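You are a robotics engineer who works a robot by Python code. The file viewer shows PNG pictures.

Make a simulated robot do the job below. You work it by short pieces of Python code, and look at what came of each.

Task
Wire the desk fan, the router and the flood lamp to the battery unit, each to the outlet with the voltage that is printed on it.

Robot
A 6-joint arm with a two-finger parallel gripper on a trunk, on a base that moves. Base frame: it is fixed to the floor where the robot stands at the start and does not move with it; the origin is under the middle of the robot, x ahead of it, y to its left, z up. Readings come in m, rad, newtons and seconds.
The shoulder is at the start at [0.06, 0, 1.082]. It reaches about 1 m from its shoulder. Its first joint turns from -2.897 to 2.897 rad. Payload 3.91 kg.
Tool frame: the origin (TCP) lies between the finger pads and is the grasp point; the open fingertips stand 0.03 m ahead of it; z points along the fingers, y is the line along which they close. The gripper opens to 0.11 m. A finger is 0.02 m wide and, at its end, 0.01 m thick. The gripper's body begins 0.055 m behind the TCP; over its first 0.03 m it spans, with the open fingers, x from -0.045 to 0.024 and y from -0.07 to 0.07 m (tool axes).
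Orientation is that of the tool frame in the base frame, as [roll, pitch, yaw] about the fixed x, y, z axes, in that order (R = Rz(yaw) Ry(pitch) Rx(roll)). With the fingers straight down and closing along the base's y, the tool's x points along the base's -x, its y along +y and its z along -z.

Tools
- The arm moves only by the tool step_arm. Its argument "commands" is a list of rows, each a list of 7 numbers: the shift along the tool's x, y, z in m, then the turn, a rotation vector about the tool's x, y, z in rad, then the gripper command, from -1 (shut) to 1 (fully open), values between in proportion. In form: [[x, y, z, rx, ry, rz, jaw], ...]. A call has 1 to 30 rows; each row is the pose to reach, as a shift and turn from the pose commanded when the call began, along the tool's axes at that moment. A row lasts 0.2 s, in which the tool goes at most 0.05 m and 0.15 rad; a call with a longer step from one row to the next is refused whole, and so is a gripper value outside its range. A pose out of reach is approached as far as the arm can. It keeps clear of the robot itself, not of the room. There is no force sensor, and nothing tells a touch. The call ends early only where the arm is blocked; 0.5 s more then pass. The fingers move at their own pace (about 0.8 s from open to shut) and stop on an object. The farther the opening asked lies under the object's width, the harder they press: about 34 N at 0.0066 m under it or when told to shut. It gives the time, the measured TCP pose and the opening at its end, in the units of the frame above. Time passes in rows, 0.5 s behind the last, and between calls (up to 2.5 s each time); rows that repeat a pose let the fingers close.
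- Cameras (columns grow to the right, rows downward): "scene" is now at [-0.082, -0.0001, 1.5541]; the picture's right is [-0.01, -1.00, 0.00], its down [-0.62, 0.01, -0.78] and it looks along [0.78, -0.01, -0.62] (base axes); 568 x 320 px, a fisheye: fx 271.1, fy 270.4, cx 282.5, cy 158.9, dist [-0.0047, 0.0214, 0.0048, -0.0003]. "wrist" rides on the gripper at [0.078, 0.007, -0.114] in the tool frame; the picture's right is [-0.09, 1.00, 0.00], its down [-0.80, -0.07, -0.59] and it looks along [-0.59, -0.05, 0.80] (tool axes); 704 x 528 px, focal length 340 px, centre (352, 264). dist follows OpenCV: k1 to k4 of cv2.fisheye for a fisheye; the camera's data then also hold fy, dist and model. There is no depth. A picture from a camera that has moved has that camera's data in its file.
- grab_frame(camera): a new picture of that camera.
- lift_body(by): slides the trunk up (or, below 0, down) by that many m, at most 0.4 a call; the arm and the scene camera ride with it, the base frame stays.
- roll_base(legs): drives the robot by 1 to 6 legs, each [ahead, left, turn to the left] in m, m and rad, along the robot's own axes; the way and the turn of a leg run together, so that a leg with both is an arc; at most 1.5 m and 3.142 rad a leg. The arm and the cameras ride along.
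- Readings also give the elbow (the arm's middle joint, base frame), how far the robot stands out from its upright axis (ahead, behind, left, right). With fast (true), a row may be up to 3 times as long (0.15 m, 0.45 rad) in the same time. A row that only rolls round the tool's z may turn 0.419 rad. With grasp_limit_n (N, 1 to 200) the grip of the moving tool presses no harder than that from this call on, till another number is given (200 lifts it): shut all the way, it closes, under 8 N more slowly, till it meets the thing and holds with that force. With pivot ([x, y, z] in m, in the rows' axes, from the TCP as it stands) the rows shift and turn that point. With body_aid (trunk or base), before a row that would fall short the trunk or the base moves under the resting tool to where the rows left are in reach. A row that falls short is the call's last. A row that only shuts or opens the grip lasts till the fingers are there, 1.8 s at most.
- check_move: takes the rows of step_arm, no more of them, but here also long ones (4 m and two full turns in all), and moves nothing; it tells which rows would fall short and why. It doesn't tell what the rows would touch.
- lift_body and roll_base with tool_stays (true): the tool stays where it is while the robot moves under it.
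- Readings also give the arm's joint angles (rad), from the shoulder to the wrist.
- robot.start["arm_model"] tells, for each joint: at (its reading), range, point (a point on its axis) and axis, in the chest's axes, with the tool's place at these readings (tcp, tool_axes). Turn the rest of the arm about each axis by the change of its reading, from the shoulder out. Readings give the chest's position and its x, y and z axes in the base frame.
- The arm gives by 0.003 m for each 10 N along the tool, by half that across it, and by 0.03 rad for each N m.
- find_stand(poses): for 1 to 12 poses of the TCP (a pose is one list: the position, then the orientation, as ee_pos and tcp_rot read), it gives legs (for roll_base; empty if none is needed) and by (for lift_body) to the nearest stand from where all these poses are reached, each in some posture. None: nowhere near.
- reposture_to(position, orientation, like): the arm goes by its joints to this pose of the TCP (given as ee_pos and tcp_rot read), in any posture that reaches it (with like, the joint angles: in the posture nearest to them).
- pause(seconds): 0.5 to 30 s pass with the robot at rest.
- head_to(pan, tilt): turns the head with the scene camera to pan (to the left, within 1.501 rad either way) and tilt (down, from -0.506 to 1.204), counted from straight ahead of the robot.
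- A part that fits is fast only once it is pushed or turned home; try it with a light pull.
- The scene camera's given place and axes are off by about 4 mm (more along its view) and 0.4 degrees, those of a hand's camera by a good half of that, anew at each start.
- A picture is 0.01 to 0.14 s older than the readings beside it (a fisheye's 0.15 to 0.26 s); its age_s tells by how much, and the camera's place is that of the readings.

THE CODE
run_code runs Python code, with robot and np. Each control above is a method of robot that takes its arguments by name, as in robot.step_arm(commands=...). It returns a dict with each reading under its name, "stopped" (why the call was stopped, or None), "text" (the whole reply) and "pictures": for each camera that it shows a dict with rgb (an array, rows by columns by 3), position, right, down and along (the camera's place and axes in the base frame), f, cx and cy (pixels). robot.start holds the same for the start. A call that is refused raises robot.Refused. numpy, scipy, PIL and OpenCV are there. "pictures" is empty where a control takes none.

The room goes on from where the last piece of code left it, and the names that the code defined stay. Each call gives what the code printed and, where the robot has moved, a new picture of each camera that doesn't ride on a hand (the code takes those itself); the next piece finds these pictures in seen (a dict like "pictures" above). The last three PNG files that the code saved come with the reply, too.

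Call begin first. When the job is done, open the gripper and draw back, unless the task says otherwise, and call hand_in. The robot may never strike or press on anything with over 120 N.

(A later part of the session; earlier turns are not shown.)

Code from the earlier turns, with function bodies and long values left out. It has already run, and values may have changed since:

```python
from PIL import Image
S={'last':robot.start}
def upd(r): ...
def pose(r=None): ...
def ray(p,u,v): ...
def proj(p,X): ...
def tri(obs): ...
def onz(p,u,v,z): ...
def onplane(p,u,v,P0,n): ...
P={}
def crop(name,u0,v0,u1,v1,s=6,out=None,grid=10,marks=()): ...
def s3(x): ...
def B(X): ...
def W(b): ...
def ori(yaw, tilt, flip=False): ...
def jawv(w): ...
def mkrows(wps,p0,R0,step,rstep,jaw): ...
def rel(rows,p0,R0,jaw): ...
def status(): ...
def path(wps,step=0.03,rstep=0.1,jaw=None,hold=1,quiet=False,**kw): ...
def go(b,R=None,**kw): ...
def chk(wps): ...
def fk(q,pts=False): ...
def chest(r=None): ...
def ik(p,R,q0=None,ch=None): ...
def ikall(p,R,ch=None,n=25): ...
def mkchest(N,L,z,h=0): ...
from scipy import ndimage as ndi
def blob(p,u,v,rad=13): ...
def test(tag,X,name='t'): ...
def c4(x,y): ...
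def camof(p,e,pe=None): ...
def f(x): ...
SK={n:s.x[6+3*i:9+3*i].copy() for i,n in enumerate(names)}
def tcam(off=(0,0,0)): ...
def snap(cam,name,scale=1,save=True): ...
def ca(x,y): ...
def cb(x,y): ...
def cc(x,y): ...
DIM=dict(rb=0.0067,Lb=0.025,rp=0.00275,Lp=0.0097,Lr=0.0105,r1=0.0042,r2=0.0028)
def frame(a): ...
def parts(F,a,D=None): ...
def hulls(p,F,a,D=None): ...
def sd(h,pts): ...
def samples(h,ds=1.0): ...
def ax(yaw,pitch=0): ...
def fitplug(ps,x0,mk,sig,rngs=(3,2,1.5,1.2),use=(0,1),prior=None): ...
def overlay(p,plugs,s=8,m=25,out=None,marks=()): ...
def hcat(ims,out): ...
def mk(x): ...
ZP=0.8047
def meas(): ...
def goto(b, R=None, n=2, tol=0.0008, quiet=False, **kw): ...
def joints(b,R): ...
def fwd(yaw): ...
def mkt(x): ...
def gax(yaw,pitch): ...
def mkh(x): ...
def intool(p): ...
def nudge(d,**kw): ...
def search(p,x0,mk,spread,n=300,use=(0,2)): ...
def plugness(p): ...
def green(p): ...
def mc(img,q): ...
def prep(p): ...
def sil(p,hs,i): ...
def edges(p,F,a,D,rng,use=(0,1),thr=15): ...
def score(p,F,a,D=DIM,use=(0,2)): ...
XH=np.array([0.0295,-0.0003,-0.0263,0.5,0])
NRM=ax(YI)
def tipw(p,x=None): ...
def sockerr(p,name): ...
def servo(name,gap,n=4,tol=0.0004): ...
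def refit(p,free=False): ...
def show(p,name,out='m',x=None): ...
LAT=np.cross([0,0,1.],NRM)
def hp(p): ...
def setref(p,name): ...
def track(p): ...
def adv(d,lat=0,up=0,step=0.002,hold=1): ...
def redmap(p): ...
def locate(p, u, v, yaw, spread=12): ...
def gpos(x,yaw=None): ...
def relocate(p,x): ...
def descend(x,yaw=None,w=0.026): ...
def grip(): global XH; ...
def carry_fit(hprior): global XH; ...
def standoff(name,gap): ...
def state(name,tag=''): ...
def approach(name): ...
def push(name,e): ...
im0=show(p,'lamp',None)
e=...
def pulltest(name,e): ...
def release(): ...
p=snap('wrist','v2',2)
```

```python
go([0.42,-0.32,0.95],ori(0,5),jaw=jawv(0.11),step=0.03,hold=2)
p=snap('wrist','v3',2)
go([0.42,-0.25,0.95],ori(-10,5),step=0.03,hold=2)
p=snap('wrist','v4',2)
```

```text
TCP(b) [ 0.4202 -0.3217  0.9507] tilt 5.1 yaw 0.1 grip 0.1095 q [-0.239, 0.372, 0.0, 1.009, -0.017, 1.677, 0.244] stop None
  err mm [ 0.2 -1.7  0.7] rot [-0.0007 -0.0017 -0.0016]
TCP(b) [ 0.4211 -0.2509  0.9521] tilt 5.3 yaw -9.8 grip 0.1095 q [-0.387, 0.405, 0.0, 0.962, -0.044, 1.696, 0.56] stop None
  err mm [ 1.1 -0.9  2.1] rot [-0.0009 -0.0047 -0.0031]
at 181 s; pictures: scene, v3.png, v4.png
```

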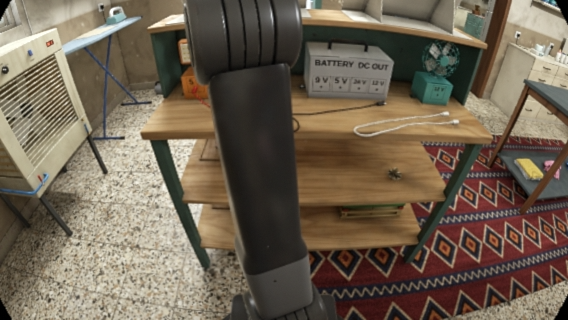

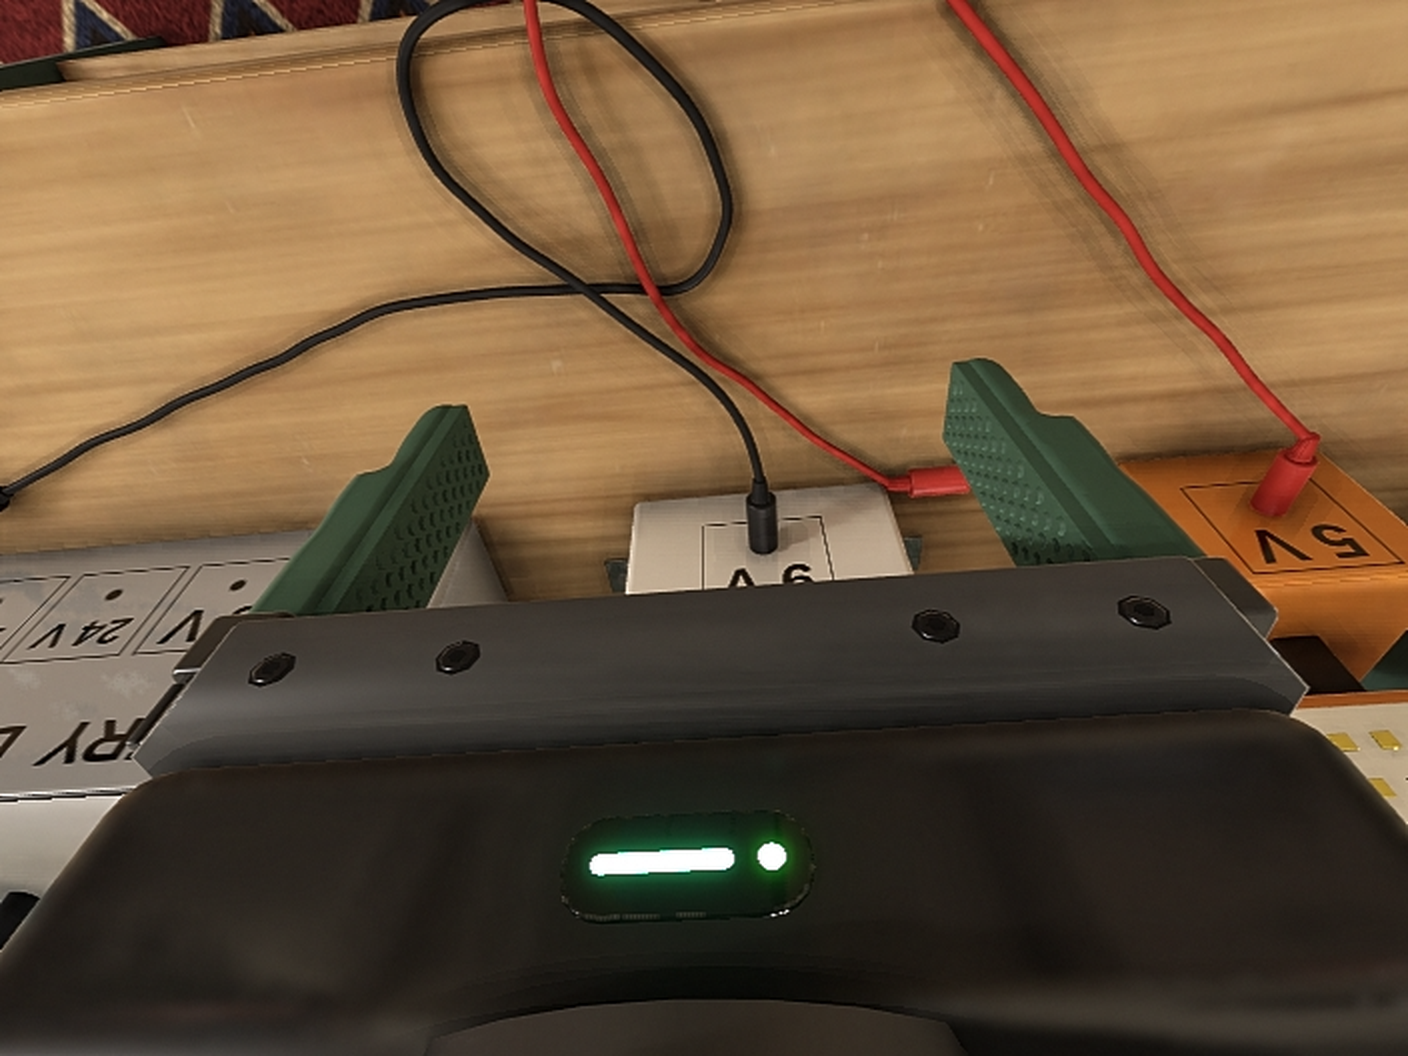

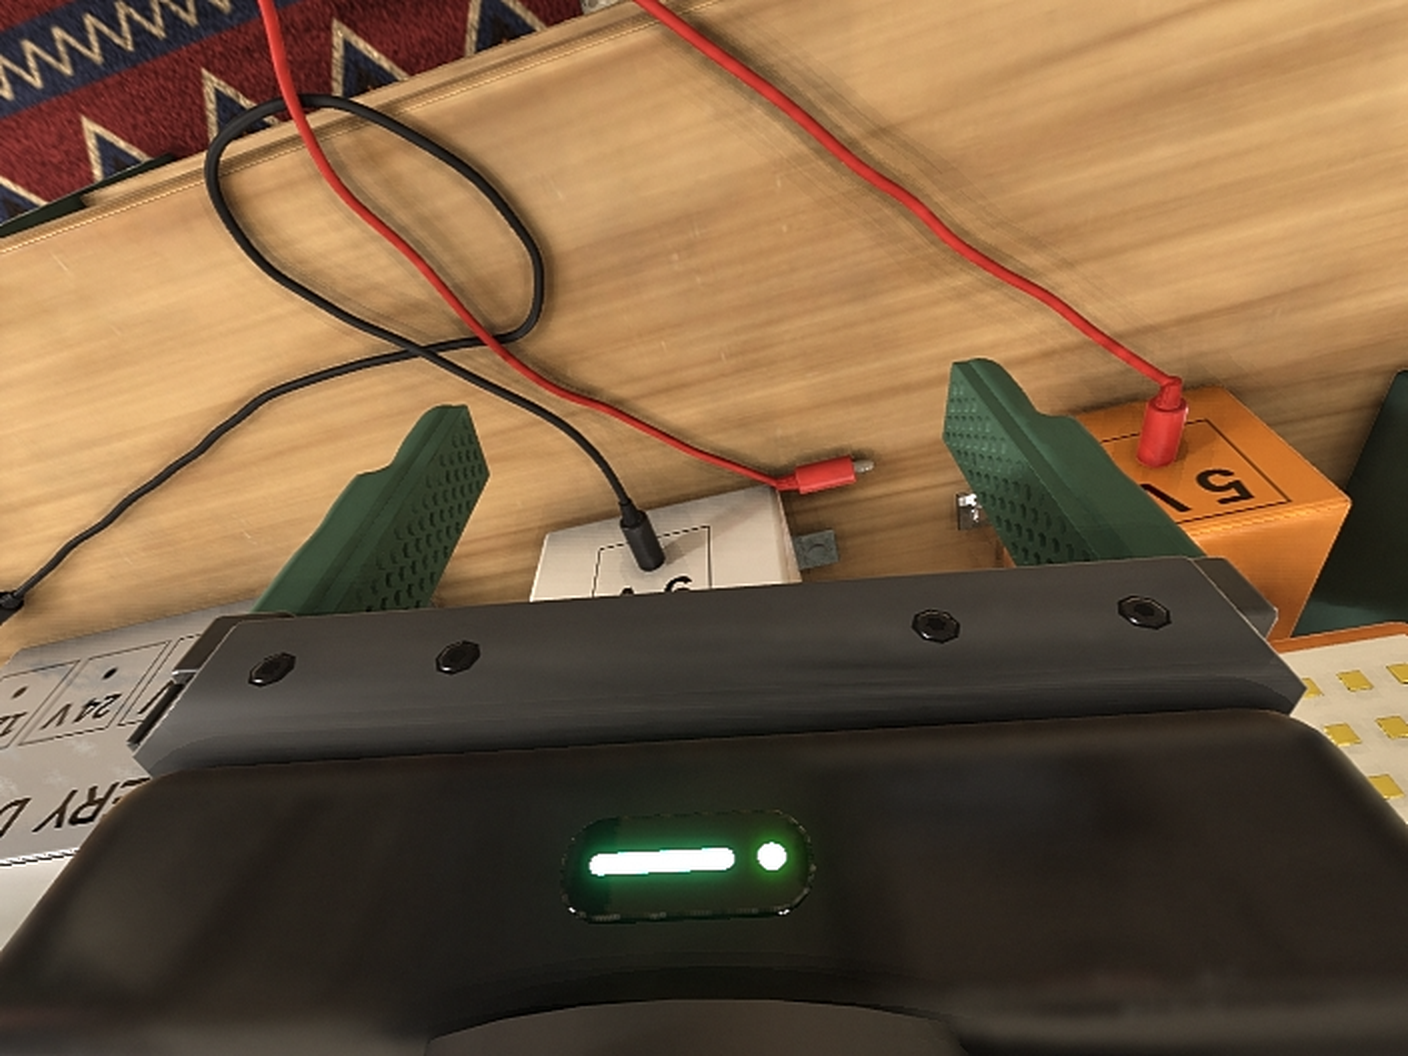

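```python
def blackmap(p):
    im=p['rgb'].astype(float);m=im.max(2)<75;return ndi.distance_transform_edt(m)-ndi.distance_transform_edt(~m)
def trace(k0,k1,pts,fn,zs=np.arange(.798,.845,.0005)):
    m0=ndi.gaussian_filter(fn(P[k0]),1);m1=ndi.gaussian_filter(fn(P[k1]),1);out=[]
    for u,v in pts:
        us=u/2+np.arange(-5,5,.2);uc=us[mc(m0,np.stack([us,us*0+v/2],1)).argmax()]
        Xs=np.array([onz(P[k0],uc,v/2,z) for z in zs]);sc=mc(m1,proj(P[k1],Xs));out.append(B(Xs[sc.argmax()]));print('  ',out[-1],sc.max().round(1))
    return np.array(out)
print('r2');R2=trace('v3','v4',[(533,20),(545,80),(570,135),(603,185),(630,240),(655,295),(690,345),(750,385),(810,435),(870,472)],redmap)
print('r1');R1=trace('v3','v4',[(970,20),(1040,110),(1105,200),(1160,280),(1225,350),(1285,412)],redmap)
print('black');K=trace('v3','v4',[(404,80),(425,150),(480,212),(550,265),(630,325),(700,375),(745,430),(690,105),(725,200),(712,260)],blackmap)
```

```text
r2
   [ 0.3508 -0.3655  0.809 ] 1.7
   [ 0.3654 -0.3645  0.8115] 1.7
   [ 0.3805 -0.3593  0.812 ] 1.5
   [ 0.3961 -0.3527  0.811 ] 1.3
   [ 0.4151 -0.348   0.809 ] 1.4
   [ 0.4355 -0.341   0.8095] 1.7
   [ 0.4572 -0.3298  0.8085] 1.0
   [ 0.4779 -0.3079  0.807 ] 1.0
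   [ 0.507  -0.2826  0.804 ] 0.7
   [ 0.5263 -0.2559  0.809 ] 1.2
r1
   [ 0.3626 -0.2375  0.8085] 2.8
   [ 0.3868 -0.2137  0.8135] 2.6
   [ 0.4138 -0.1894  0.8185] 2.2
   [ 0.4399 -0.1656  0.8255] 2.1
   [ 0.4661 -0.1356  0.831 ] 1.8
   [ 0.4898 -0.1115  0.8385] 1.8
black
   [ 0.3619 -0.4064  0.809 ] 2.7
   [ 0.3812 -0.4082  0.808 ] 2.1
   [ 0.4003 -0.3944  0.8125] 1.7
   [ 0.4181 -0.3738  0.818 ] 1.7
   [ 0.4406 -0.3498  0.822 ] 1.7
   [ 0.458  -0.3252  0.8315] 1.5
   [ 0.4808 -0.3112  0.8355] 1.4
   [ 0.3767 -0.322   0.8065] 2.2
   [ 0.4066 -0.3121  0.804 ] 1.9
   [ 0.4264 -0.3192  0.8045] 2.0
at 181 s; pictures: none, as the robot has not moved
```

```python
g=np.array([0.400,-0.3517,0.8355])-0.007*fwd(17)
go(g+[0,0,0.045],ori(17,25),jaw=jawv(0.022),quiet=True)
p=goto(g,step=0.008,n=1);P['h1']=p
nudge([0,0,0],jaw=-1,hold=8,grasp_limit_n=15)
nudge([0,0,0.03],step=0.006,quiet=True)
snap('wrist','h2')
go([0.368,-0.31,0.862],ori(26,25),step=0.005,hold=2)
snap('wrist','h3');snap('scene','s4',save=False);crop('s4',130,60,350,200,6,'a',grid=20)
```

```text
at [ 0.3931 -0.3541  0.8349] err [-0.2 -0.4 -0.6] bias [ 1.9 -1.4 -0.8] grip 0.0223 q [-0.152, 0.194, 0.0, 1.581, 0.075, 0.935, -0.169]
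TCP(b) [ 0.3919 -0.3529  0.8346] tilt 25.2 yaw 17.1 grip 0.0031 q [-0.152, 0.194, 0.0, 1.578, 0.075, 0.939, -0.169] stop None
  err mm [ 0.5 -0.6 -1.7] rot [-0.0002 -0.0027 -0.0017]
TCP(b) [ 0.3698 -0.3114  0.8618] tilt 25.0 yaw 25.9 grip 0.0031 q [-0.237, 0.136, 0.0, 1.555, 0.11, 1.028, -0.241] stop None
  err mm [ 1.8 -1.4 -0.2] rot [-0.0012 -0.0007  0.0029]
at 192 s; pictures: scene, h2.png, h3.png, a.png
```

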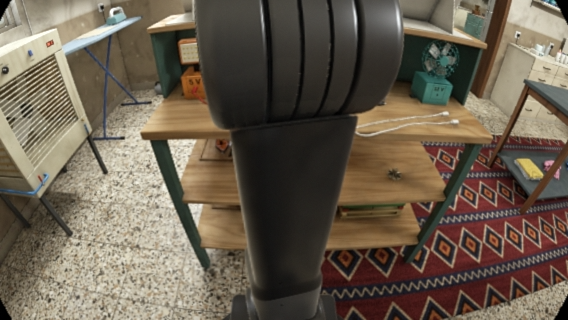

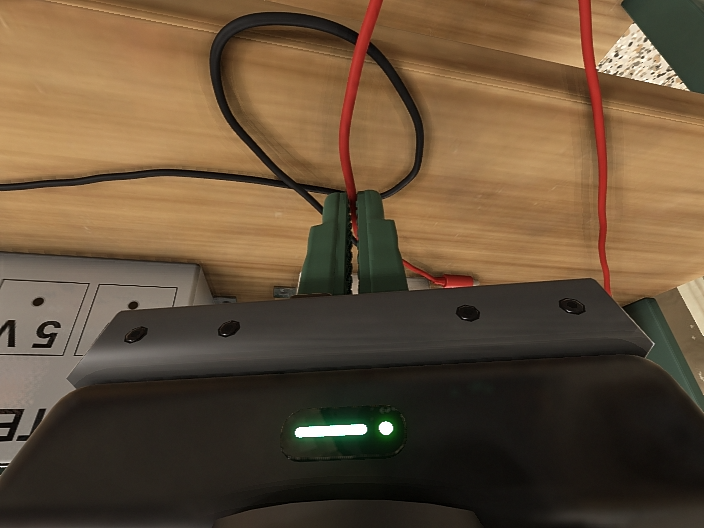

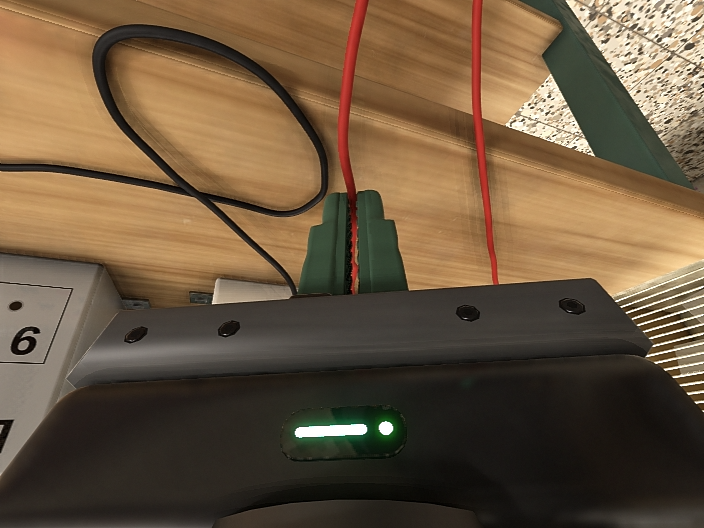

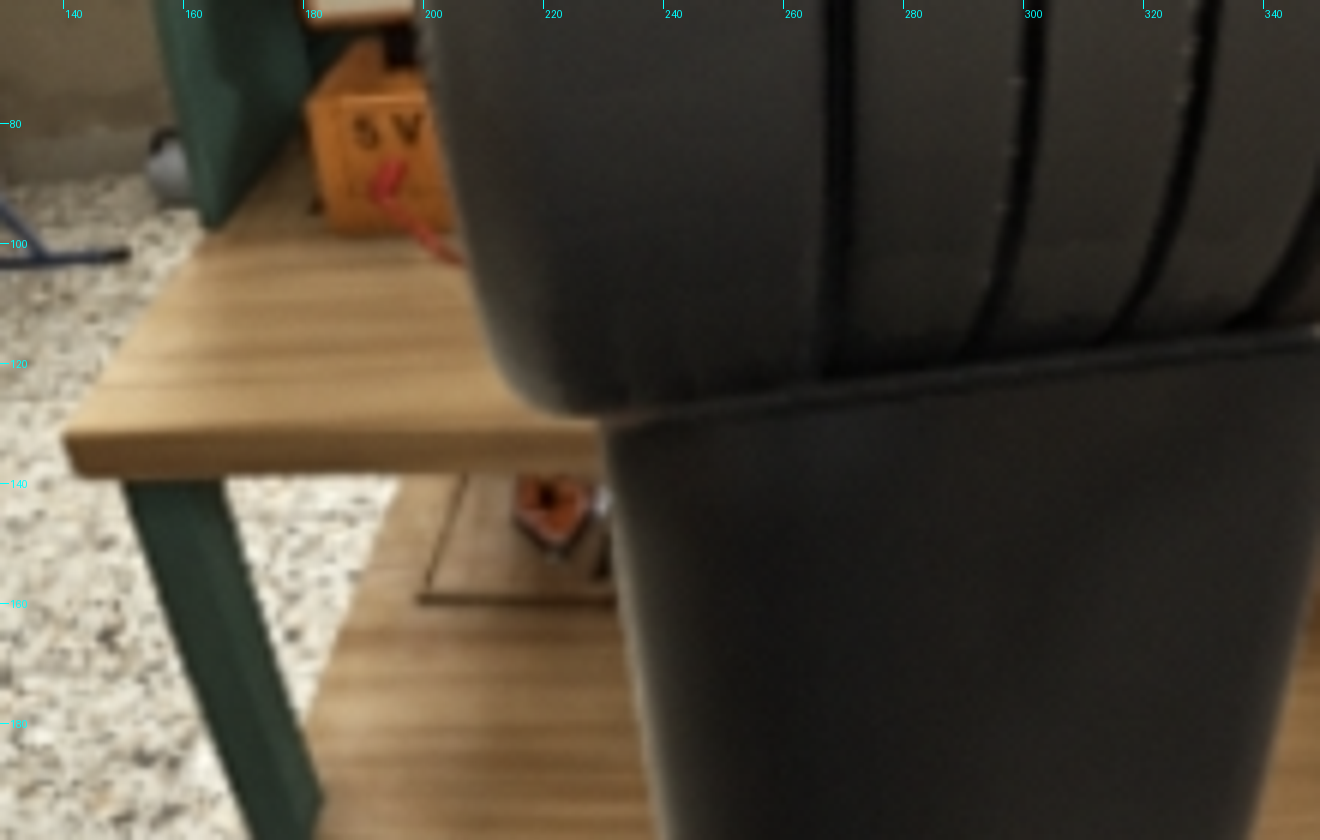

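```python
go([0.370,-0.308,0.833],ori(26,27),step=0.005,hold=2)
snap('wrist','h1',save=False)
nudge([0,0,0],jaw=jawv(0.012),hold=6,quiet=True)
snap('wrist','h2',save=False);upd(robot.pause(seconds=1.5));snap('wrist','h3',save=False)
Image.fromarray(np.hstack([P[k]['rgb'][:310,150:600] for k in('h1','h2','h3')])).save('d2.png')
```

```text
TCP(b) [ 0.3726 -0.3102  0.8323] tilt 26.8 yaw 26.0 grip 0.0031 q [-0.241, 0.154, 0.0, 1.63, 0.126, 0.904, -0.257] stop None
  err mm [ 2.6 -2.2 -0.7] rot [-0.0031  0.0032  0.0011]
at 197 s; pictures: scene, d2.png
```

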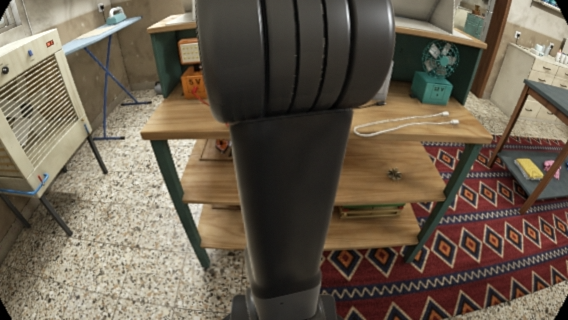

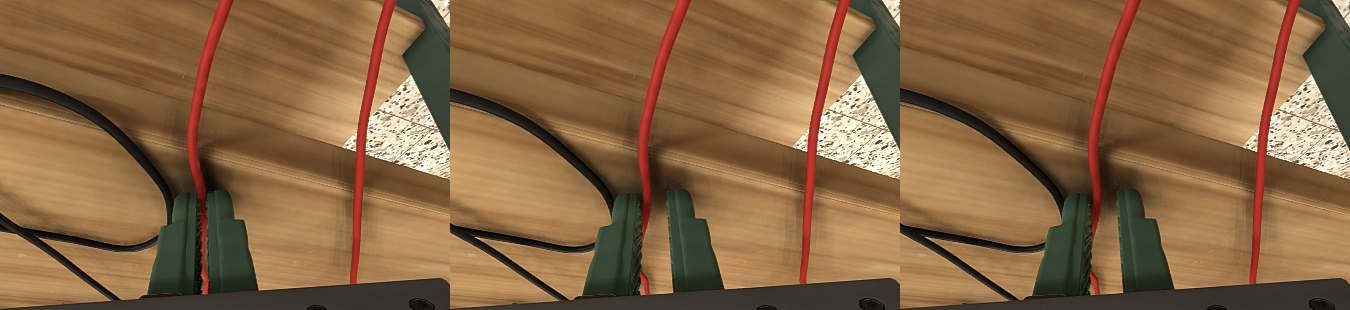

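```python
nudge([0,0,0.002],jaw=jawv(0.022),hold=4,quiet=True)
nudge([0,0,0.035],step=0.005,quiet=True)
go([0.42,-0.26,0.94],ori(20,12),jaw=jawv(0.11),step=0.03,hold=2)
p=snap('wrist','v3',2)
```

```text
TCP(b) [ 0.4229 -0.2598  0.937 ] tilt 12.3 yaw 19.9 grip 0.1101 q [-0.347, 0.339, 0.0, 1.093, 0.005, 1.499, 0.009] stop None
  err mm [ 2.9  0.2 -3. ] rot [-0.0003 -0.0046  0.0014]
at 202 s; pictures: scene, v3.png
```

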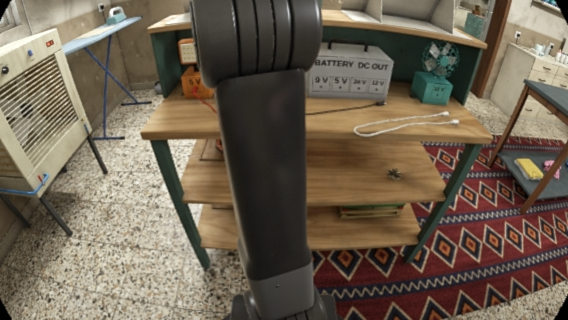

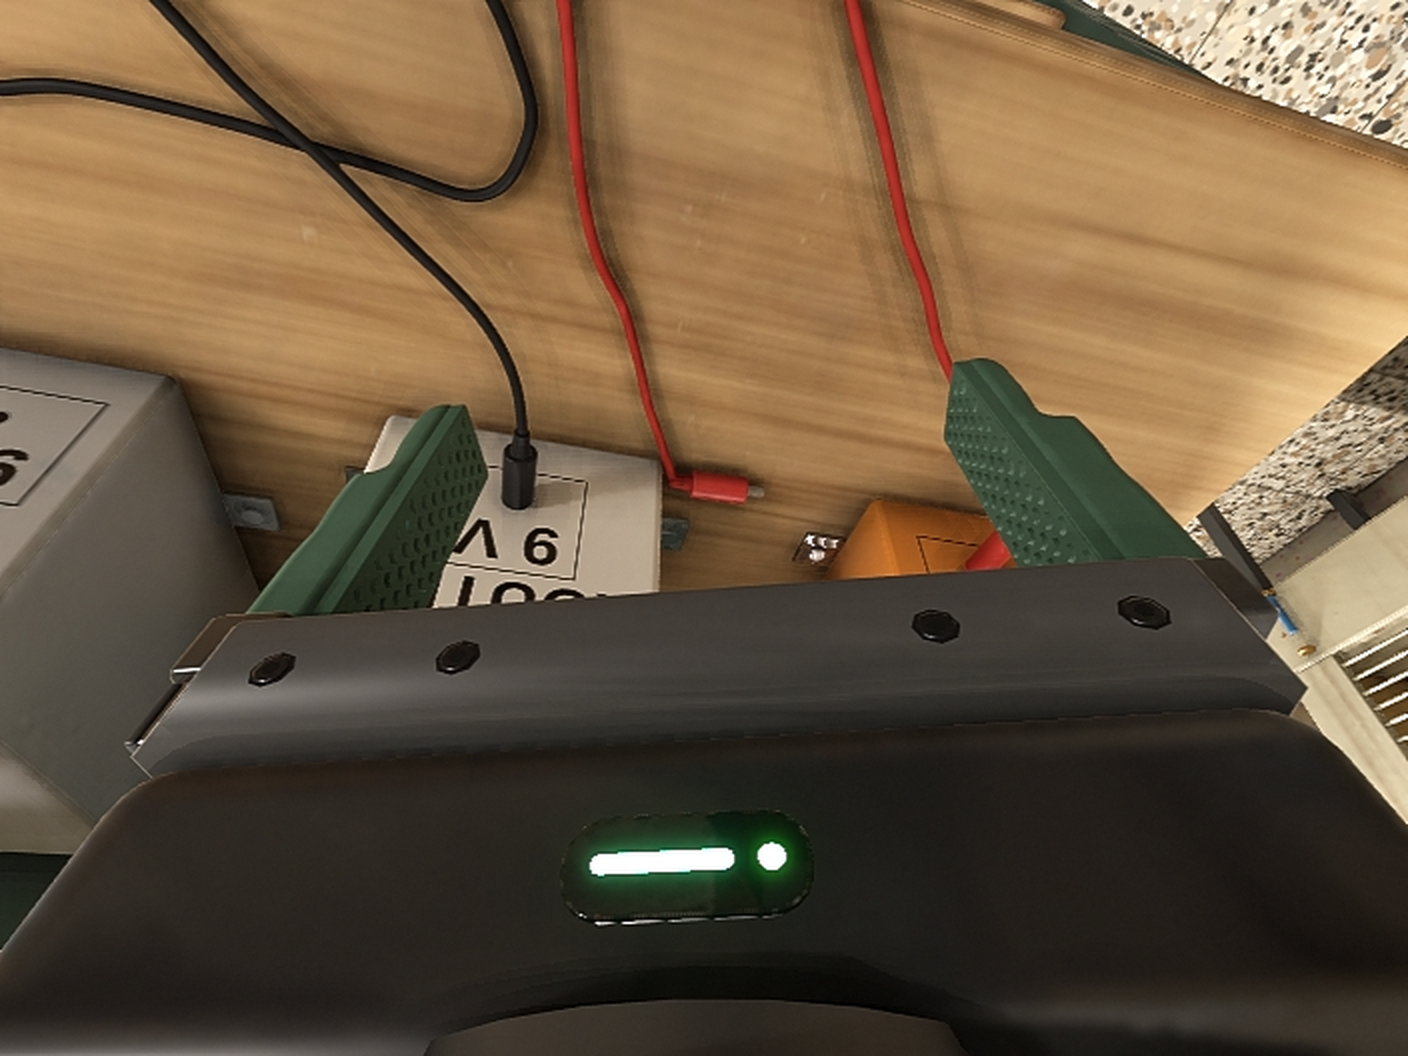

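```python
print([B(onz(P['v3'],u/2,v/2,0.804)) for u,v in ((585,220),(620,300),(636,360),(650,415),(673,480),(695,486),(748,491))])
go([0.475,-0.262,0.885],ori(18,30),jaw=jawv(0.05),step=0.02,hold=2)
p=snap('wrist','v4',2)
```

```text
[array([ 0.4359, -0.2957,  0.804 ]), array([ 0.4619, -0.2795,  0.804 ]), array([ 0.486 , -0.2691,  0.804 ]), array([ 0.5118, -0.2583,  0.804 ]), array([ 0.5472, -0.2402,  0.804 ]), array([ 0.5485, -0.2292,  0.804 ]), array([ 0.5458, -0.2039,  0.804 ])]
TCP(b) [ 0.4754 -0.2637  0.8826] tilt 30.0 yaw 18.0 grip 0.0822 q [-0.311, 0.339, 0.0, 1.304, 0.002, 0.976, 0.005] stop None
  err mm [ 0.4 -1.7 -2.4] rot [ 0.0009 -0.0004 -0.0012]
at 203 s; pictures: scene, v4.png
```

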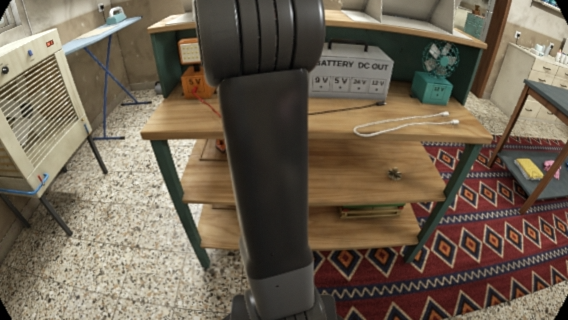

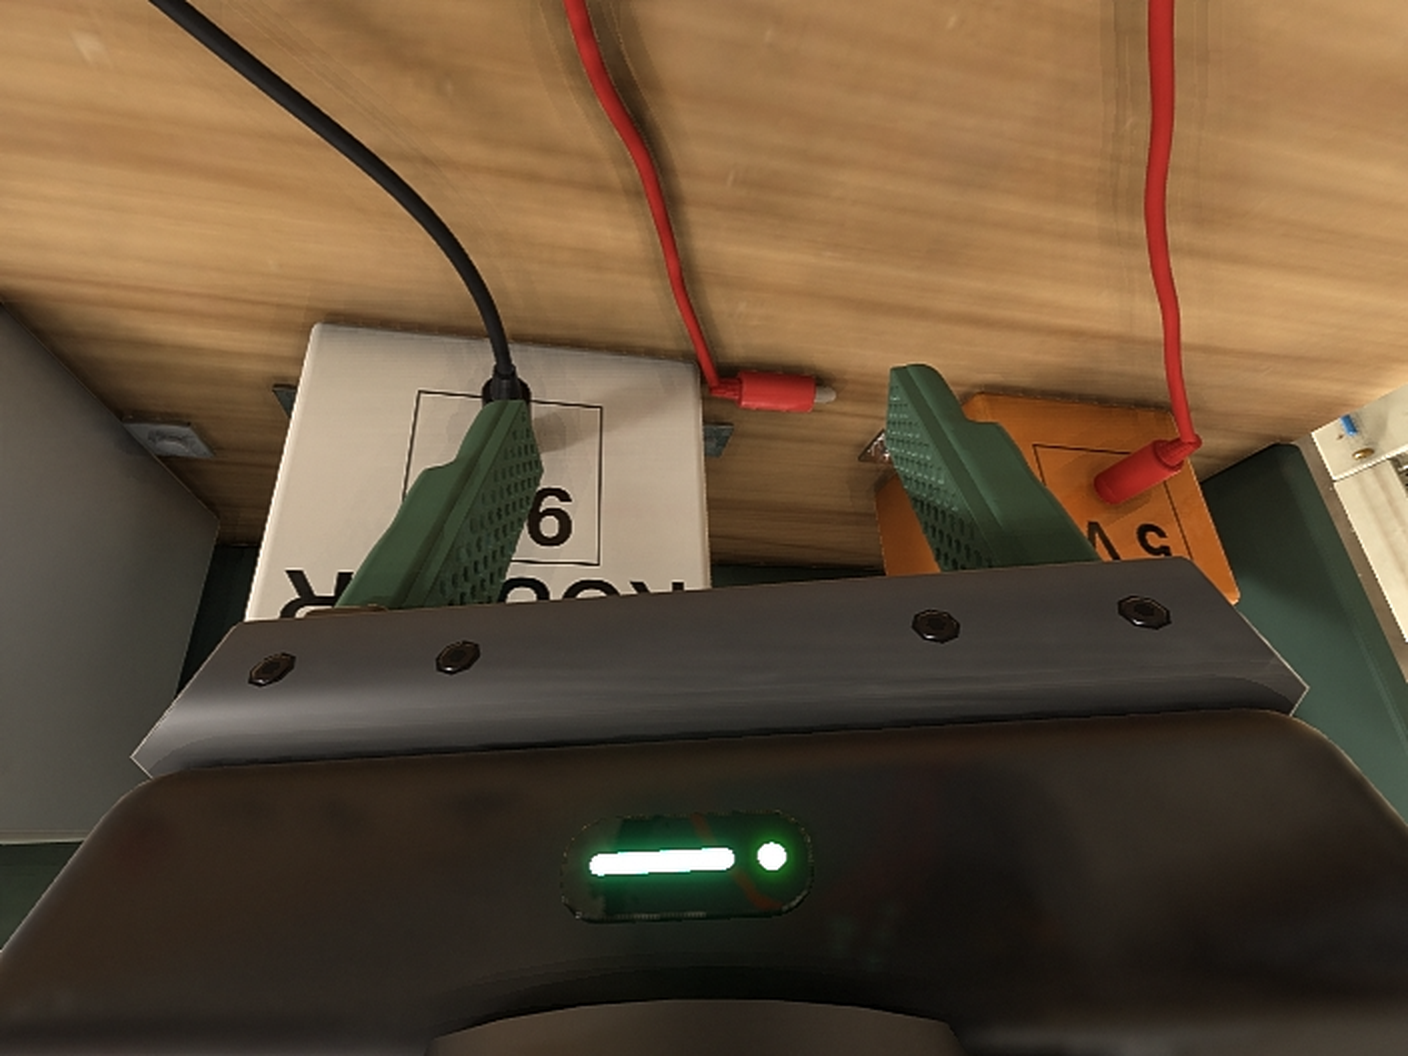

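```python
R2=trace('v3','v4',[(620,300),(636,360),(643,390),(650,415)],redmap,np.arange(.799,.81,.0005))
pt=B(onz(P['v4'],680/2,290/2,0.803));pt2=B(onz(P['v4'],664/2,220/2,0.803));print(pt,pt2)
g=np.array([0.495,-0.2652,0.8315])-0.005*fwd(19)
go(g+[-0.003,0,0.04],ori(19,30),jaw=jawv(0.016),hold=4,quiet=True)
p=goto(g+[0,0,0.01],step=0.008,n=1)
p=goto(g,step=0.004,n=1);P['h1']=p;crop('h1',230,100,480,300,4,'a3')
```

```text
[ 0.4651 -0.2801  0.799 ] 2.9
   [ 0.4829 -0.2695  0.8085] 1.9
   [ 0.4996 -0.2634  0.804 ] 2.0
   [ 0.5089 -0.2587  0.8075] 2.1
[ 0.5043 -0.2613  0.803 ] [ 0.481  -0.2703  0.803 ]
at [ 0.4905 -0.2665  0.8404] err [ 0.2  0.3 -1.1] bias [ 0.9 -0.9  0.4] grip 0.0163 q [-0.29, 0.398, 0.0, 1.346, 0.026, 0.878, -0.044]
at [ 0.4901 -0.2673  0.8313] err [-0.1 -0.5 -0.2] bias [ 0.9 -0.9  0.4] grip 0.0163 q [-0.29, 0.405, 0.0, 1.365, 0.028, 0.85, -0.044]
at 210 s; pictures: scene, a3.png
```

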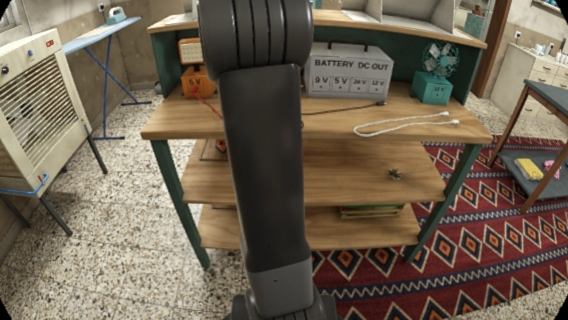

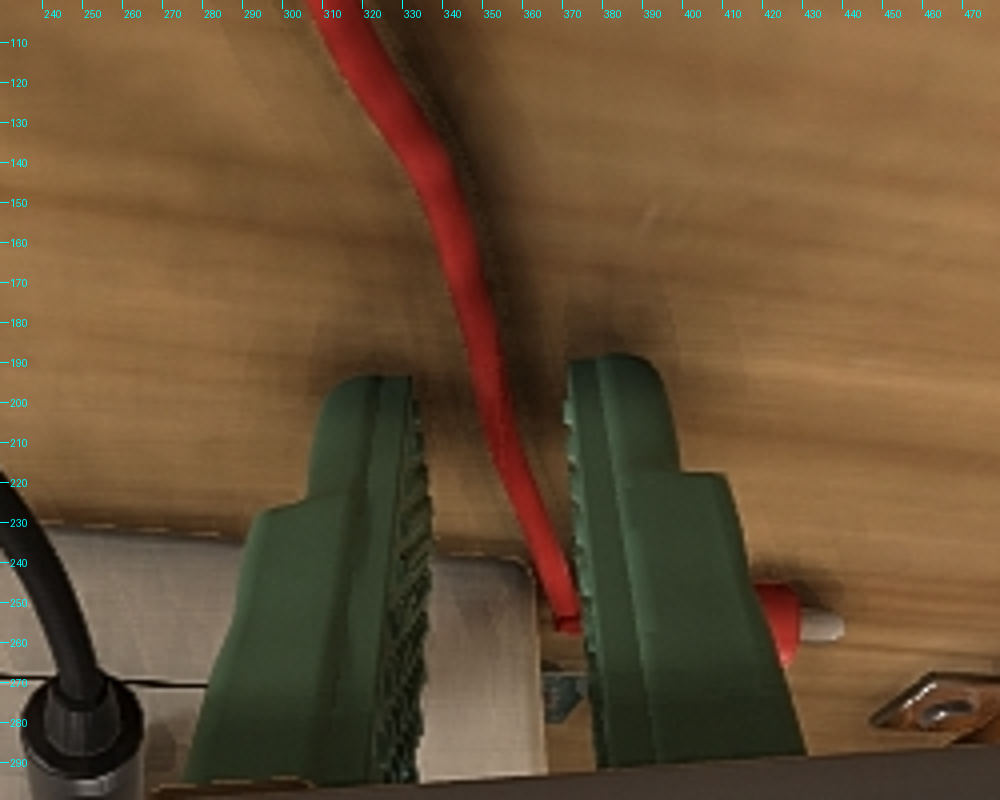

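```python
nudge([0,0,-0.0005],jaw=-1,hold=8,grasp_limit_n=15)
path([(W([0.478,-0.255,0.85]),ori(24,30)),(W([0.452,-0.225,0.852]),ori(33,30))],step=0.005,hold=3)
snap('wrist','h1',save=False)
path([(W([0.430,-0.240,0.832]),ori(33,30))],step=0.004,hold=2)
snap('wrist','h2',save=False)
nudge([0,0,0],jaw=jawv(0.010),hold=6,quiet=True);upd(robot.pause(seconds=1));snap('wrist','h3',save=False)
Image.fromarray(np.hstack([P[k]['rgb'][:310,150:600] for k in('h1','h2','h3')])).save('d3.png')
```

```text
TCP(b) [ 0.4897 -0.267   0.8298] tilt 29.8 yaw 19.0 grip 0.003 q [-0.288, 0.407, 0.0, 1.361, 0.031, 0.855, -0.047] stop None
  err mm [ 0.4 -1.  -0.8] rot [-0.0021  0.0036  0.0009]
TCP(b) [ 0.4533 -0.2253  0.8501] tilt 29.9 yaw 32.8 grip 0.003 q [-0.347, 0.339, 0.0, 1.372, 0.14, 0.925, -0.271] stop None
  err mm [ 1.3 -0.3 -1.9] rot [0.0028 0.0016 0.002 ]
TCP(b) [ 0.4329 -0.2421  0.8308] tilt 30.0 yaw 32.7 grip 0.003 q [-0.33, 0.298, 0.0, 1.475, 0.157, 0.864, -0.305] stop None
  err mm [ 2.9 -2.1 -1.2] rot [ 0.0043 -0.0004  0.0029]
at 222 s; pictures: scene, d3.png
```

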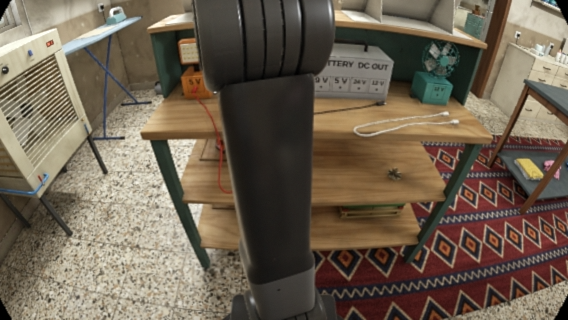

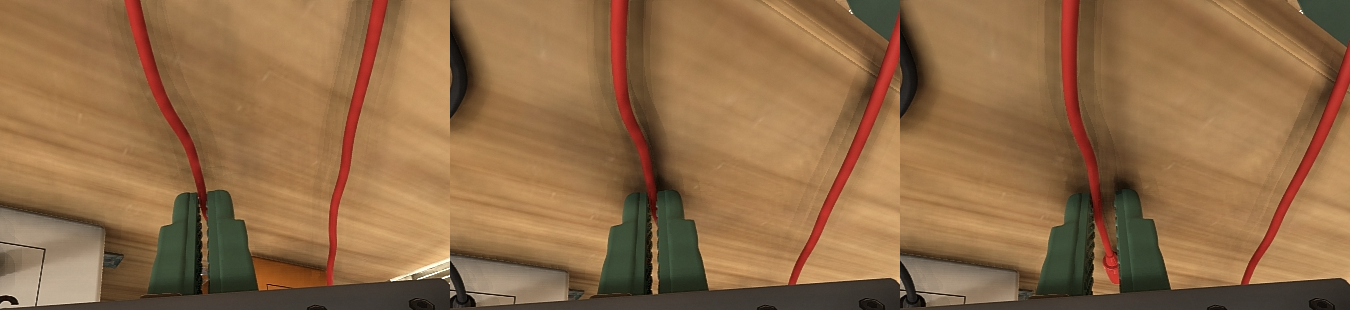

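```python
c=B(onz(P['h3'],362,268,ZP));print(c)
nudge([0,0,0.004],jaw=jawv(0.028),hold=4,quiet=True)
nudge([0.02,0.015,0.022],step=0.008,hold=2)
p=snap('wrist','h1',1.5)
u,v=proj(p,W(c+0.005*fwd(35)));print(u,v)
XT=locate(p,u,v,35,18);overlay(p,[mkt(XT)],s=10,m=20,out='a4');
```

```text
[ 0.501  -0.1975  0.8047]
TCP(b) [ 0.4525 -0.2263  0.8586] tilt 30.0 yaw 32.9 grip 0.0283 q [-0.349, 0.33, 0.0, 1.365, 0.134, 0.939, -0.267] stop None
  err mm [ 2.5 -1.3  0.6] rot [ 0.0043 -0.0004 -0.0005]
355.0951966138203 217.1058729982016
Traceback (most recent call last):
  File "code60", line 7, in <module>
    XT=locate(p,u,v,35,18);overlay(p,[mkt(XT)],s=10,m=20,out='a4');
  File "code46", line 9, in locate
    x,sg,c=fitplug([p],x,mkt,[.003,.003,.0003,5,.5],use=(0,2),rngs=(2,1.5,1.2));print('plug',x,sg,round(c,3));return x
           ~~~~~~~^^^^^^^^^^^^^^^^^^^^^^^^^^^^^^^^^^^^^^^^^^^^^^^^^^^^^^^^^^^^^
  File "code20", line 57, in fitplug
    s_=least_squares(f,(x-xp)/sig,diff_step=None,x_scale=1.0,max_nfev=25);x=xp+s_.x*sig
  File "code20", line 55, in f
    r=np.concatenate(r);r=np.sign(r)*np.sqrt(0.3*np.log1p(r*r/0.3))
ValueError: need at least one array to concatenate
at 224 s; pictures: scene, h1.png
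```

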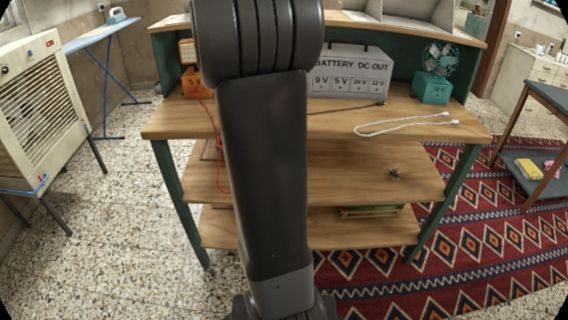

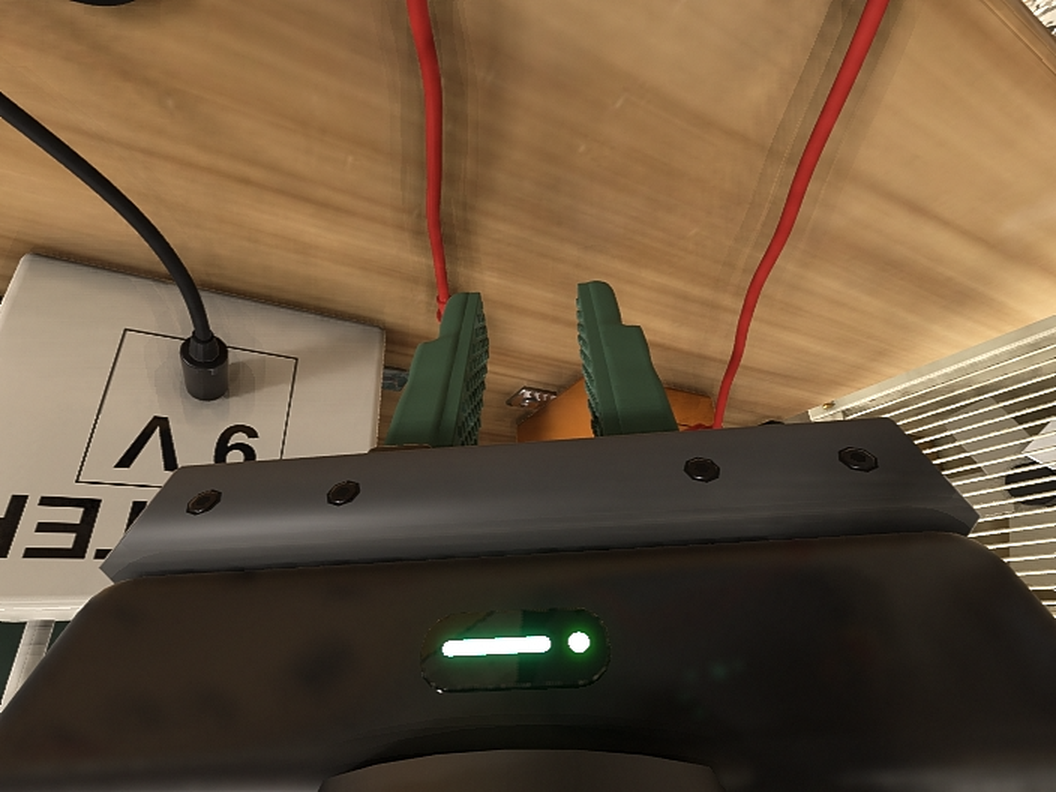

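```python
go([0.47,-0.24,0.885],ori(30,30),jaw=jawv(0.07),step=0.01,hold=3)
p=snap('wrist','h1',2)
```

```text
TCP(b) [ 0.4706 -0.2427  0.8842] tilt 29.9 yaw 30.0 grip 0.0699 q [-0.309, 0.349, 0.0, 1.265, 0.126, 1.018, -0.241] stop None
  err mm [ 0.6 -2.7 -0.8] rot [-0.0016  0.0016  0.0017]
at 226 s; pictures: scene, h1.png
```

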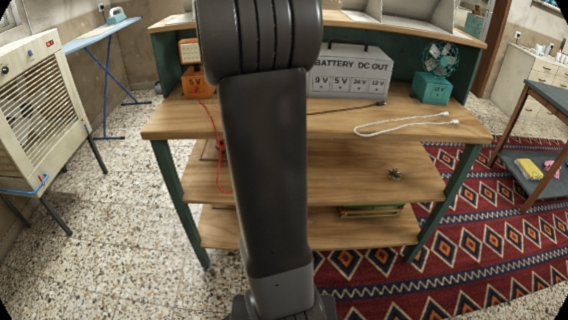

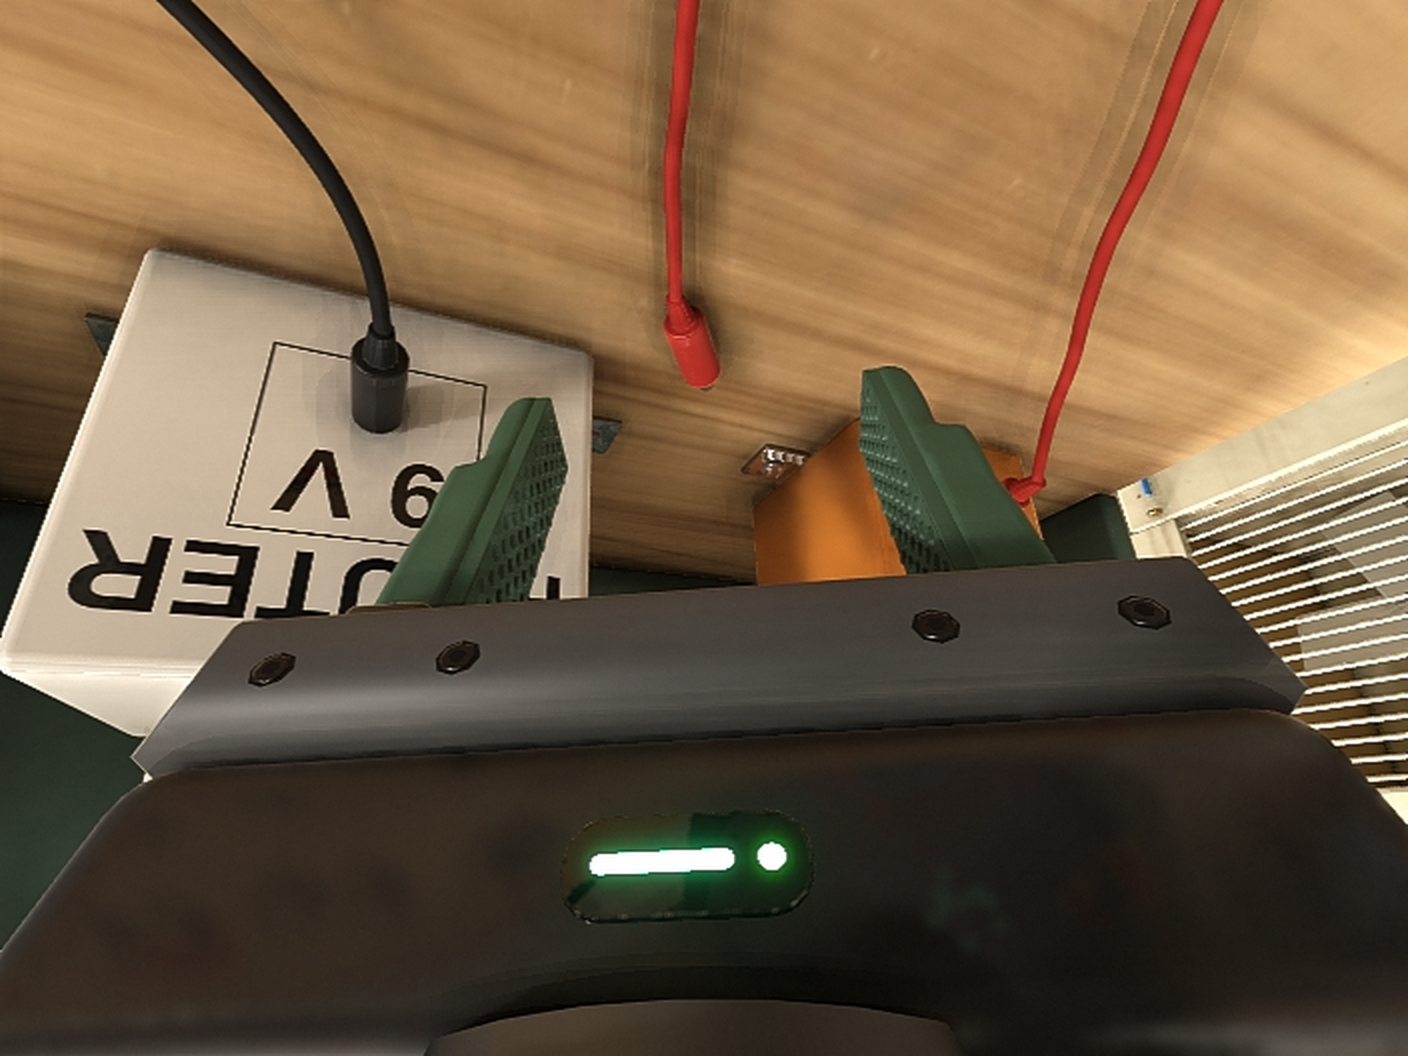

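```python
XT=locate(P['h1'],346,174,42,12);overlay(P['h1'],[mkt(XT)],s=10,m=20,out='a5')
BOX=dict(rou=([.538,-.361,.79],[.65,-.251,.909]),bat=([.540,-.705,.79],[.7,-.448,.939]),lamp=([.536,-.143,.79],[.62,-.05,.877]),lhead=([.553,-.145,.91],[.62,-.05,.99]),fan=([.544,-.955,.79],[.64,-.842,.88]),shelf=([.53,-1.04,1.03],[.8,.04,1.06]))
gx,gy,gz=np.meshgrid(np.linspace(-.045,.024,8),np.linspace(-.07,.07,29),np.linspace(-.085,-.055,4));GB=np.stack([gx.ravel(),gy.ravel(),gz.ravel()],1)
def clear(b,R):
    pts=np.array([B(q) for q in W(b)+GB@R.T]);wr=B(W(b)-0.205*R[:,2]);out={}
    for n,(lo,hi) in BOX.items():
        d=np.maximum(np.array(lo)-pts,pts-np.array(hi));d=np.where(d.max(1)<0,d.max(1),np.linalg.norm(np.maximum(d,0),axis=1));
        if d.min()<.04:out[n]=round(d.min()*1e3,1)
    return out,'wristN %.3f'%wr[0]
for y in (XT[3],35,30,25,20,15,10):print(y,gpos(XT,y),clear(gpos(XT,y),ori(y,30)))
```

```text
plug [ 0.5325 -0.2126  0.8045 37.5763 -0.1664] [0.0004 0.0002 0.0003 0.3549 0.4478] 0.054
37.576330383134426 [ 0.5112 -0.2283  0.8312] ({'rou': np.float64(-12.6)}, 'wristN 0.430')
35 [ 0.511  -0.228   0.8312] ({'rou': np.float64(-12.6)}, 'wristN 0.427')
30 [ 0.5107 -0.2273  0.8312] ({'rou': np.float64(-10.2)}, 'wristN 0.422')
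25 [ 0.5104 -0.2267  0.8312] ({'rou': np.float64(-7.7)}, 'wristN 0.417')
20 [ 0.5101 -0.226   0.8312] ({'rou': np.float64(-6.8)}, 'wristN 0.414')
15 [ 0.5099 -0.2252  0.8312] ({'rou': np.float64(-1.1)}, 'wristN 0.411')
10 [ 0.5098 -0.2245  0.8312] ({'rou': np.float64(4.7), 'lamp': np.float64(37.9)}, 'wristN 0.409')
at 226 s; pictures: a5.png
```

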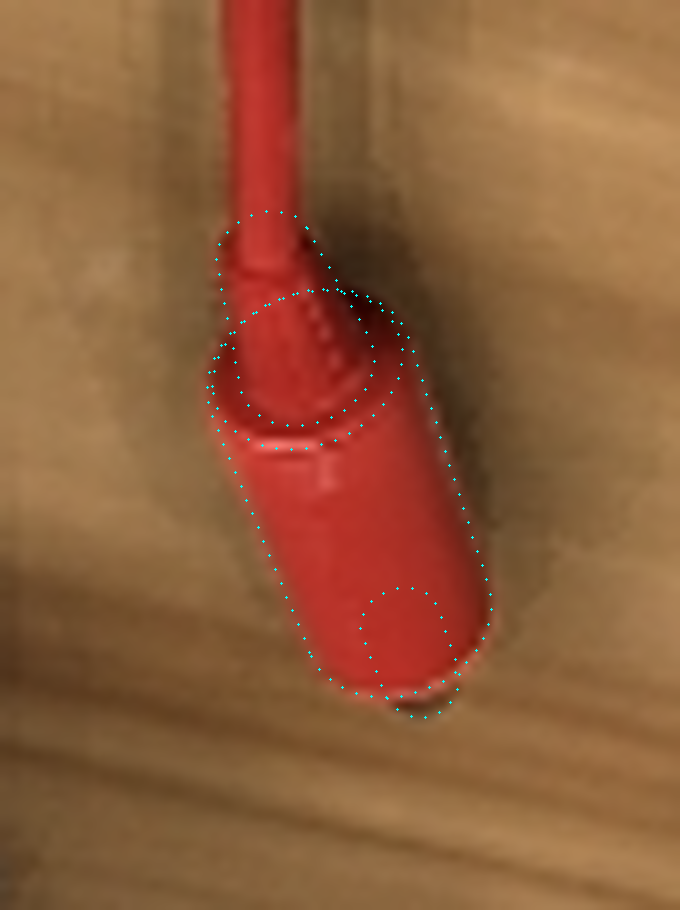

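```python
FW=0.028
print(clear(gpos(XT,8),ori(8,30)))
go([0.485,-0.228,0.87],ori(8,30),jaw=jawv(0.034),step=0.01,hold=3,quiet=True)
p,XT=descend(XT,8,w=0.034);im0=overlay(p,[mkt(XT)],s=10,m=15)
nudge([0,0,0],jaw=-1,hold=8,grasp_limit_n=15)
hcat([im0,grip()],'g4')
```

```text
({'rou': np.float64(8.6), 'lamp': np.float64(37.2)}, 'wristN 0.407')
at [ 0.5086 -0.2239  0.8468] err [ 0.3  0.6 -0.4] bias [ 0.5 -1.4 -1.7] grip 0.0339 q [-0.398, 0.456, 0.0, 1.283, -0.161, 0.901, 0.333]
plug [ 0.53   -0.2118  0.8043 37.6403 -0.1477] 0.098
at [ 0.5065 -0.2233  0.8338] err [ 0.8  0.4 -1.4] bias [ 2.  -0.7 -0.2] grip 0.0339 q [-0.4, 0.459, 0.0, 1.314, -0.168, 0.867, 0.346]
at [ 0.5047 -0.2235  0.8314] err [-1.1  0.2  0.2] bias [ 3.2 -1.3 -0.1] grip 0.034 q [-0.403, 0.457, 0.0, 1.328, -0.173, 0.853, 0.351]
plug [ 0.5312 -0.2134  0.8045 38.5646  0.1618] 0.089
fwd 27.5 lat 6.5 h -27.0
TCP(b) [ 0.5046 -0.2228  0.8308] tilt 30.1 yaw 8.2 grip 0.0119 q [-0.403, 0.457, 0.0, 1.326, -0.173, 0.855, 0.353] stop None
  err mm [ 2.  -0.4 -0.5] rot [-0.0021 -0.0024 -0.0026]
held [ 0.0318 -0.0009 -0.0261 -0.4342  0.004 ] 0.071 grip 0.0115 h -0.026116878826373924
at 238 s; pictures: scene, g4.png
```

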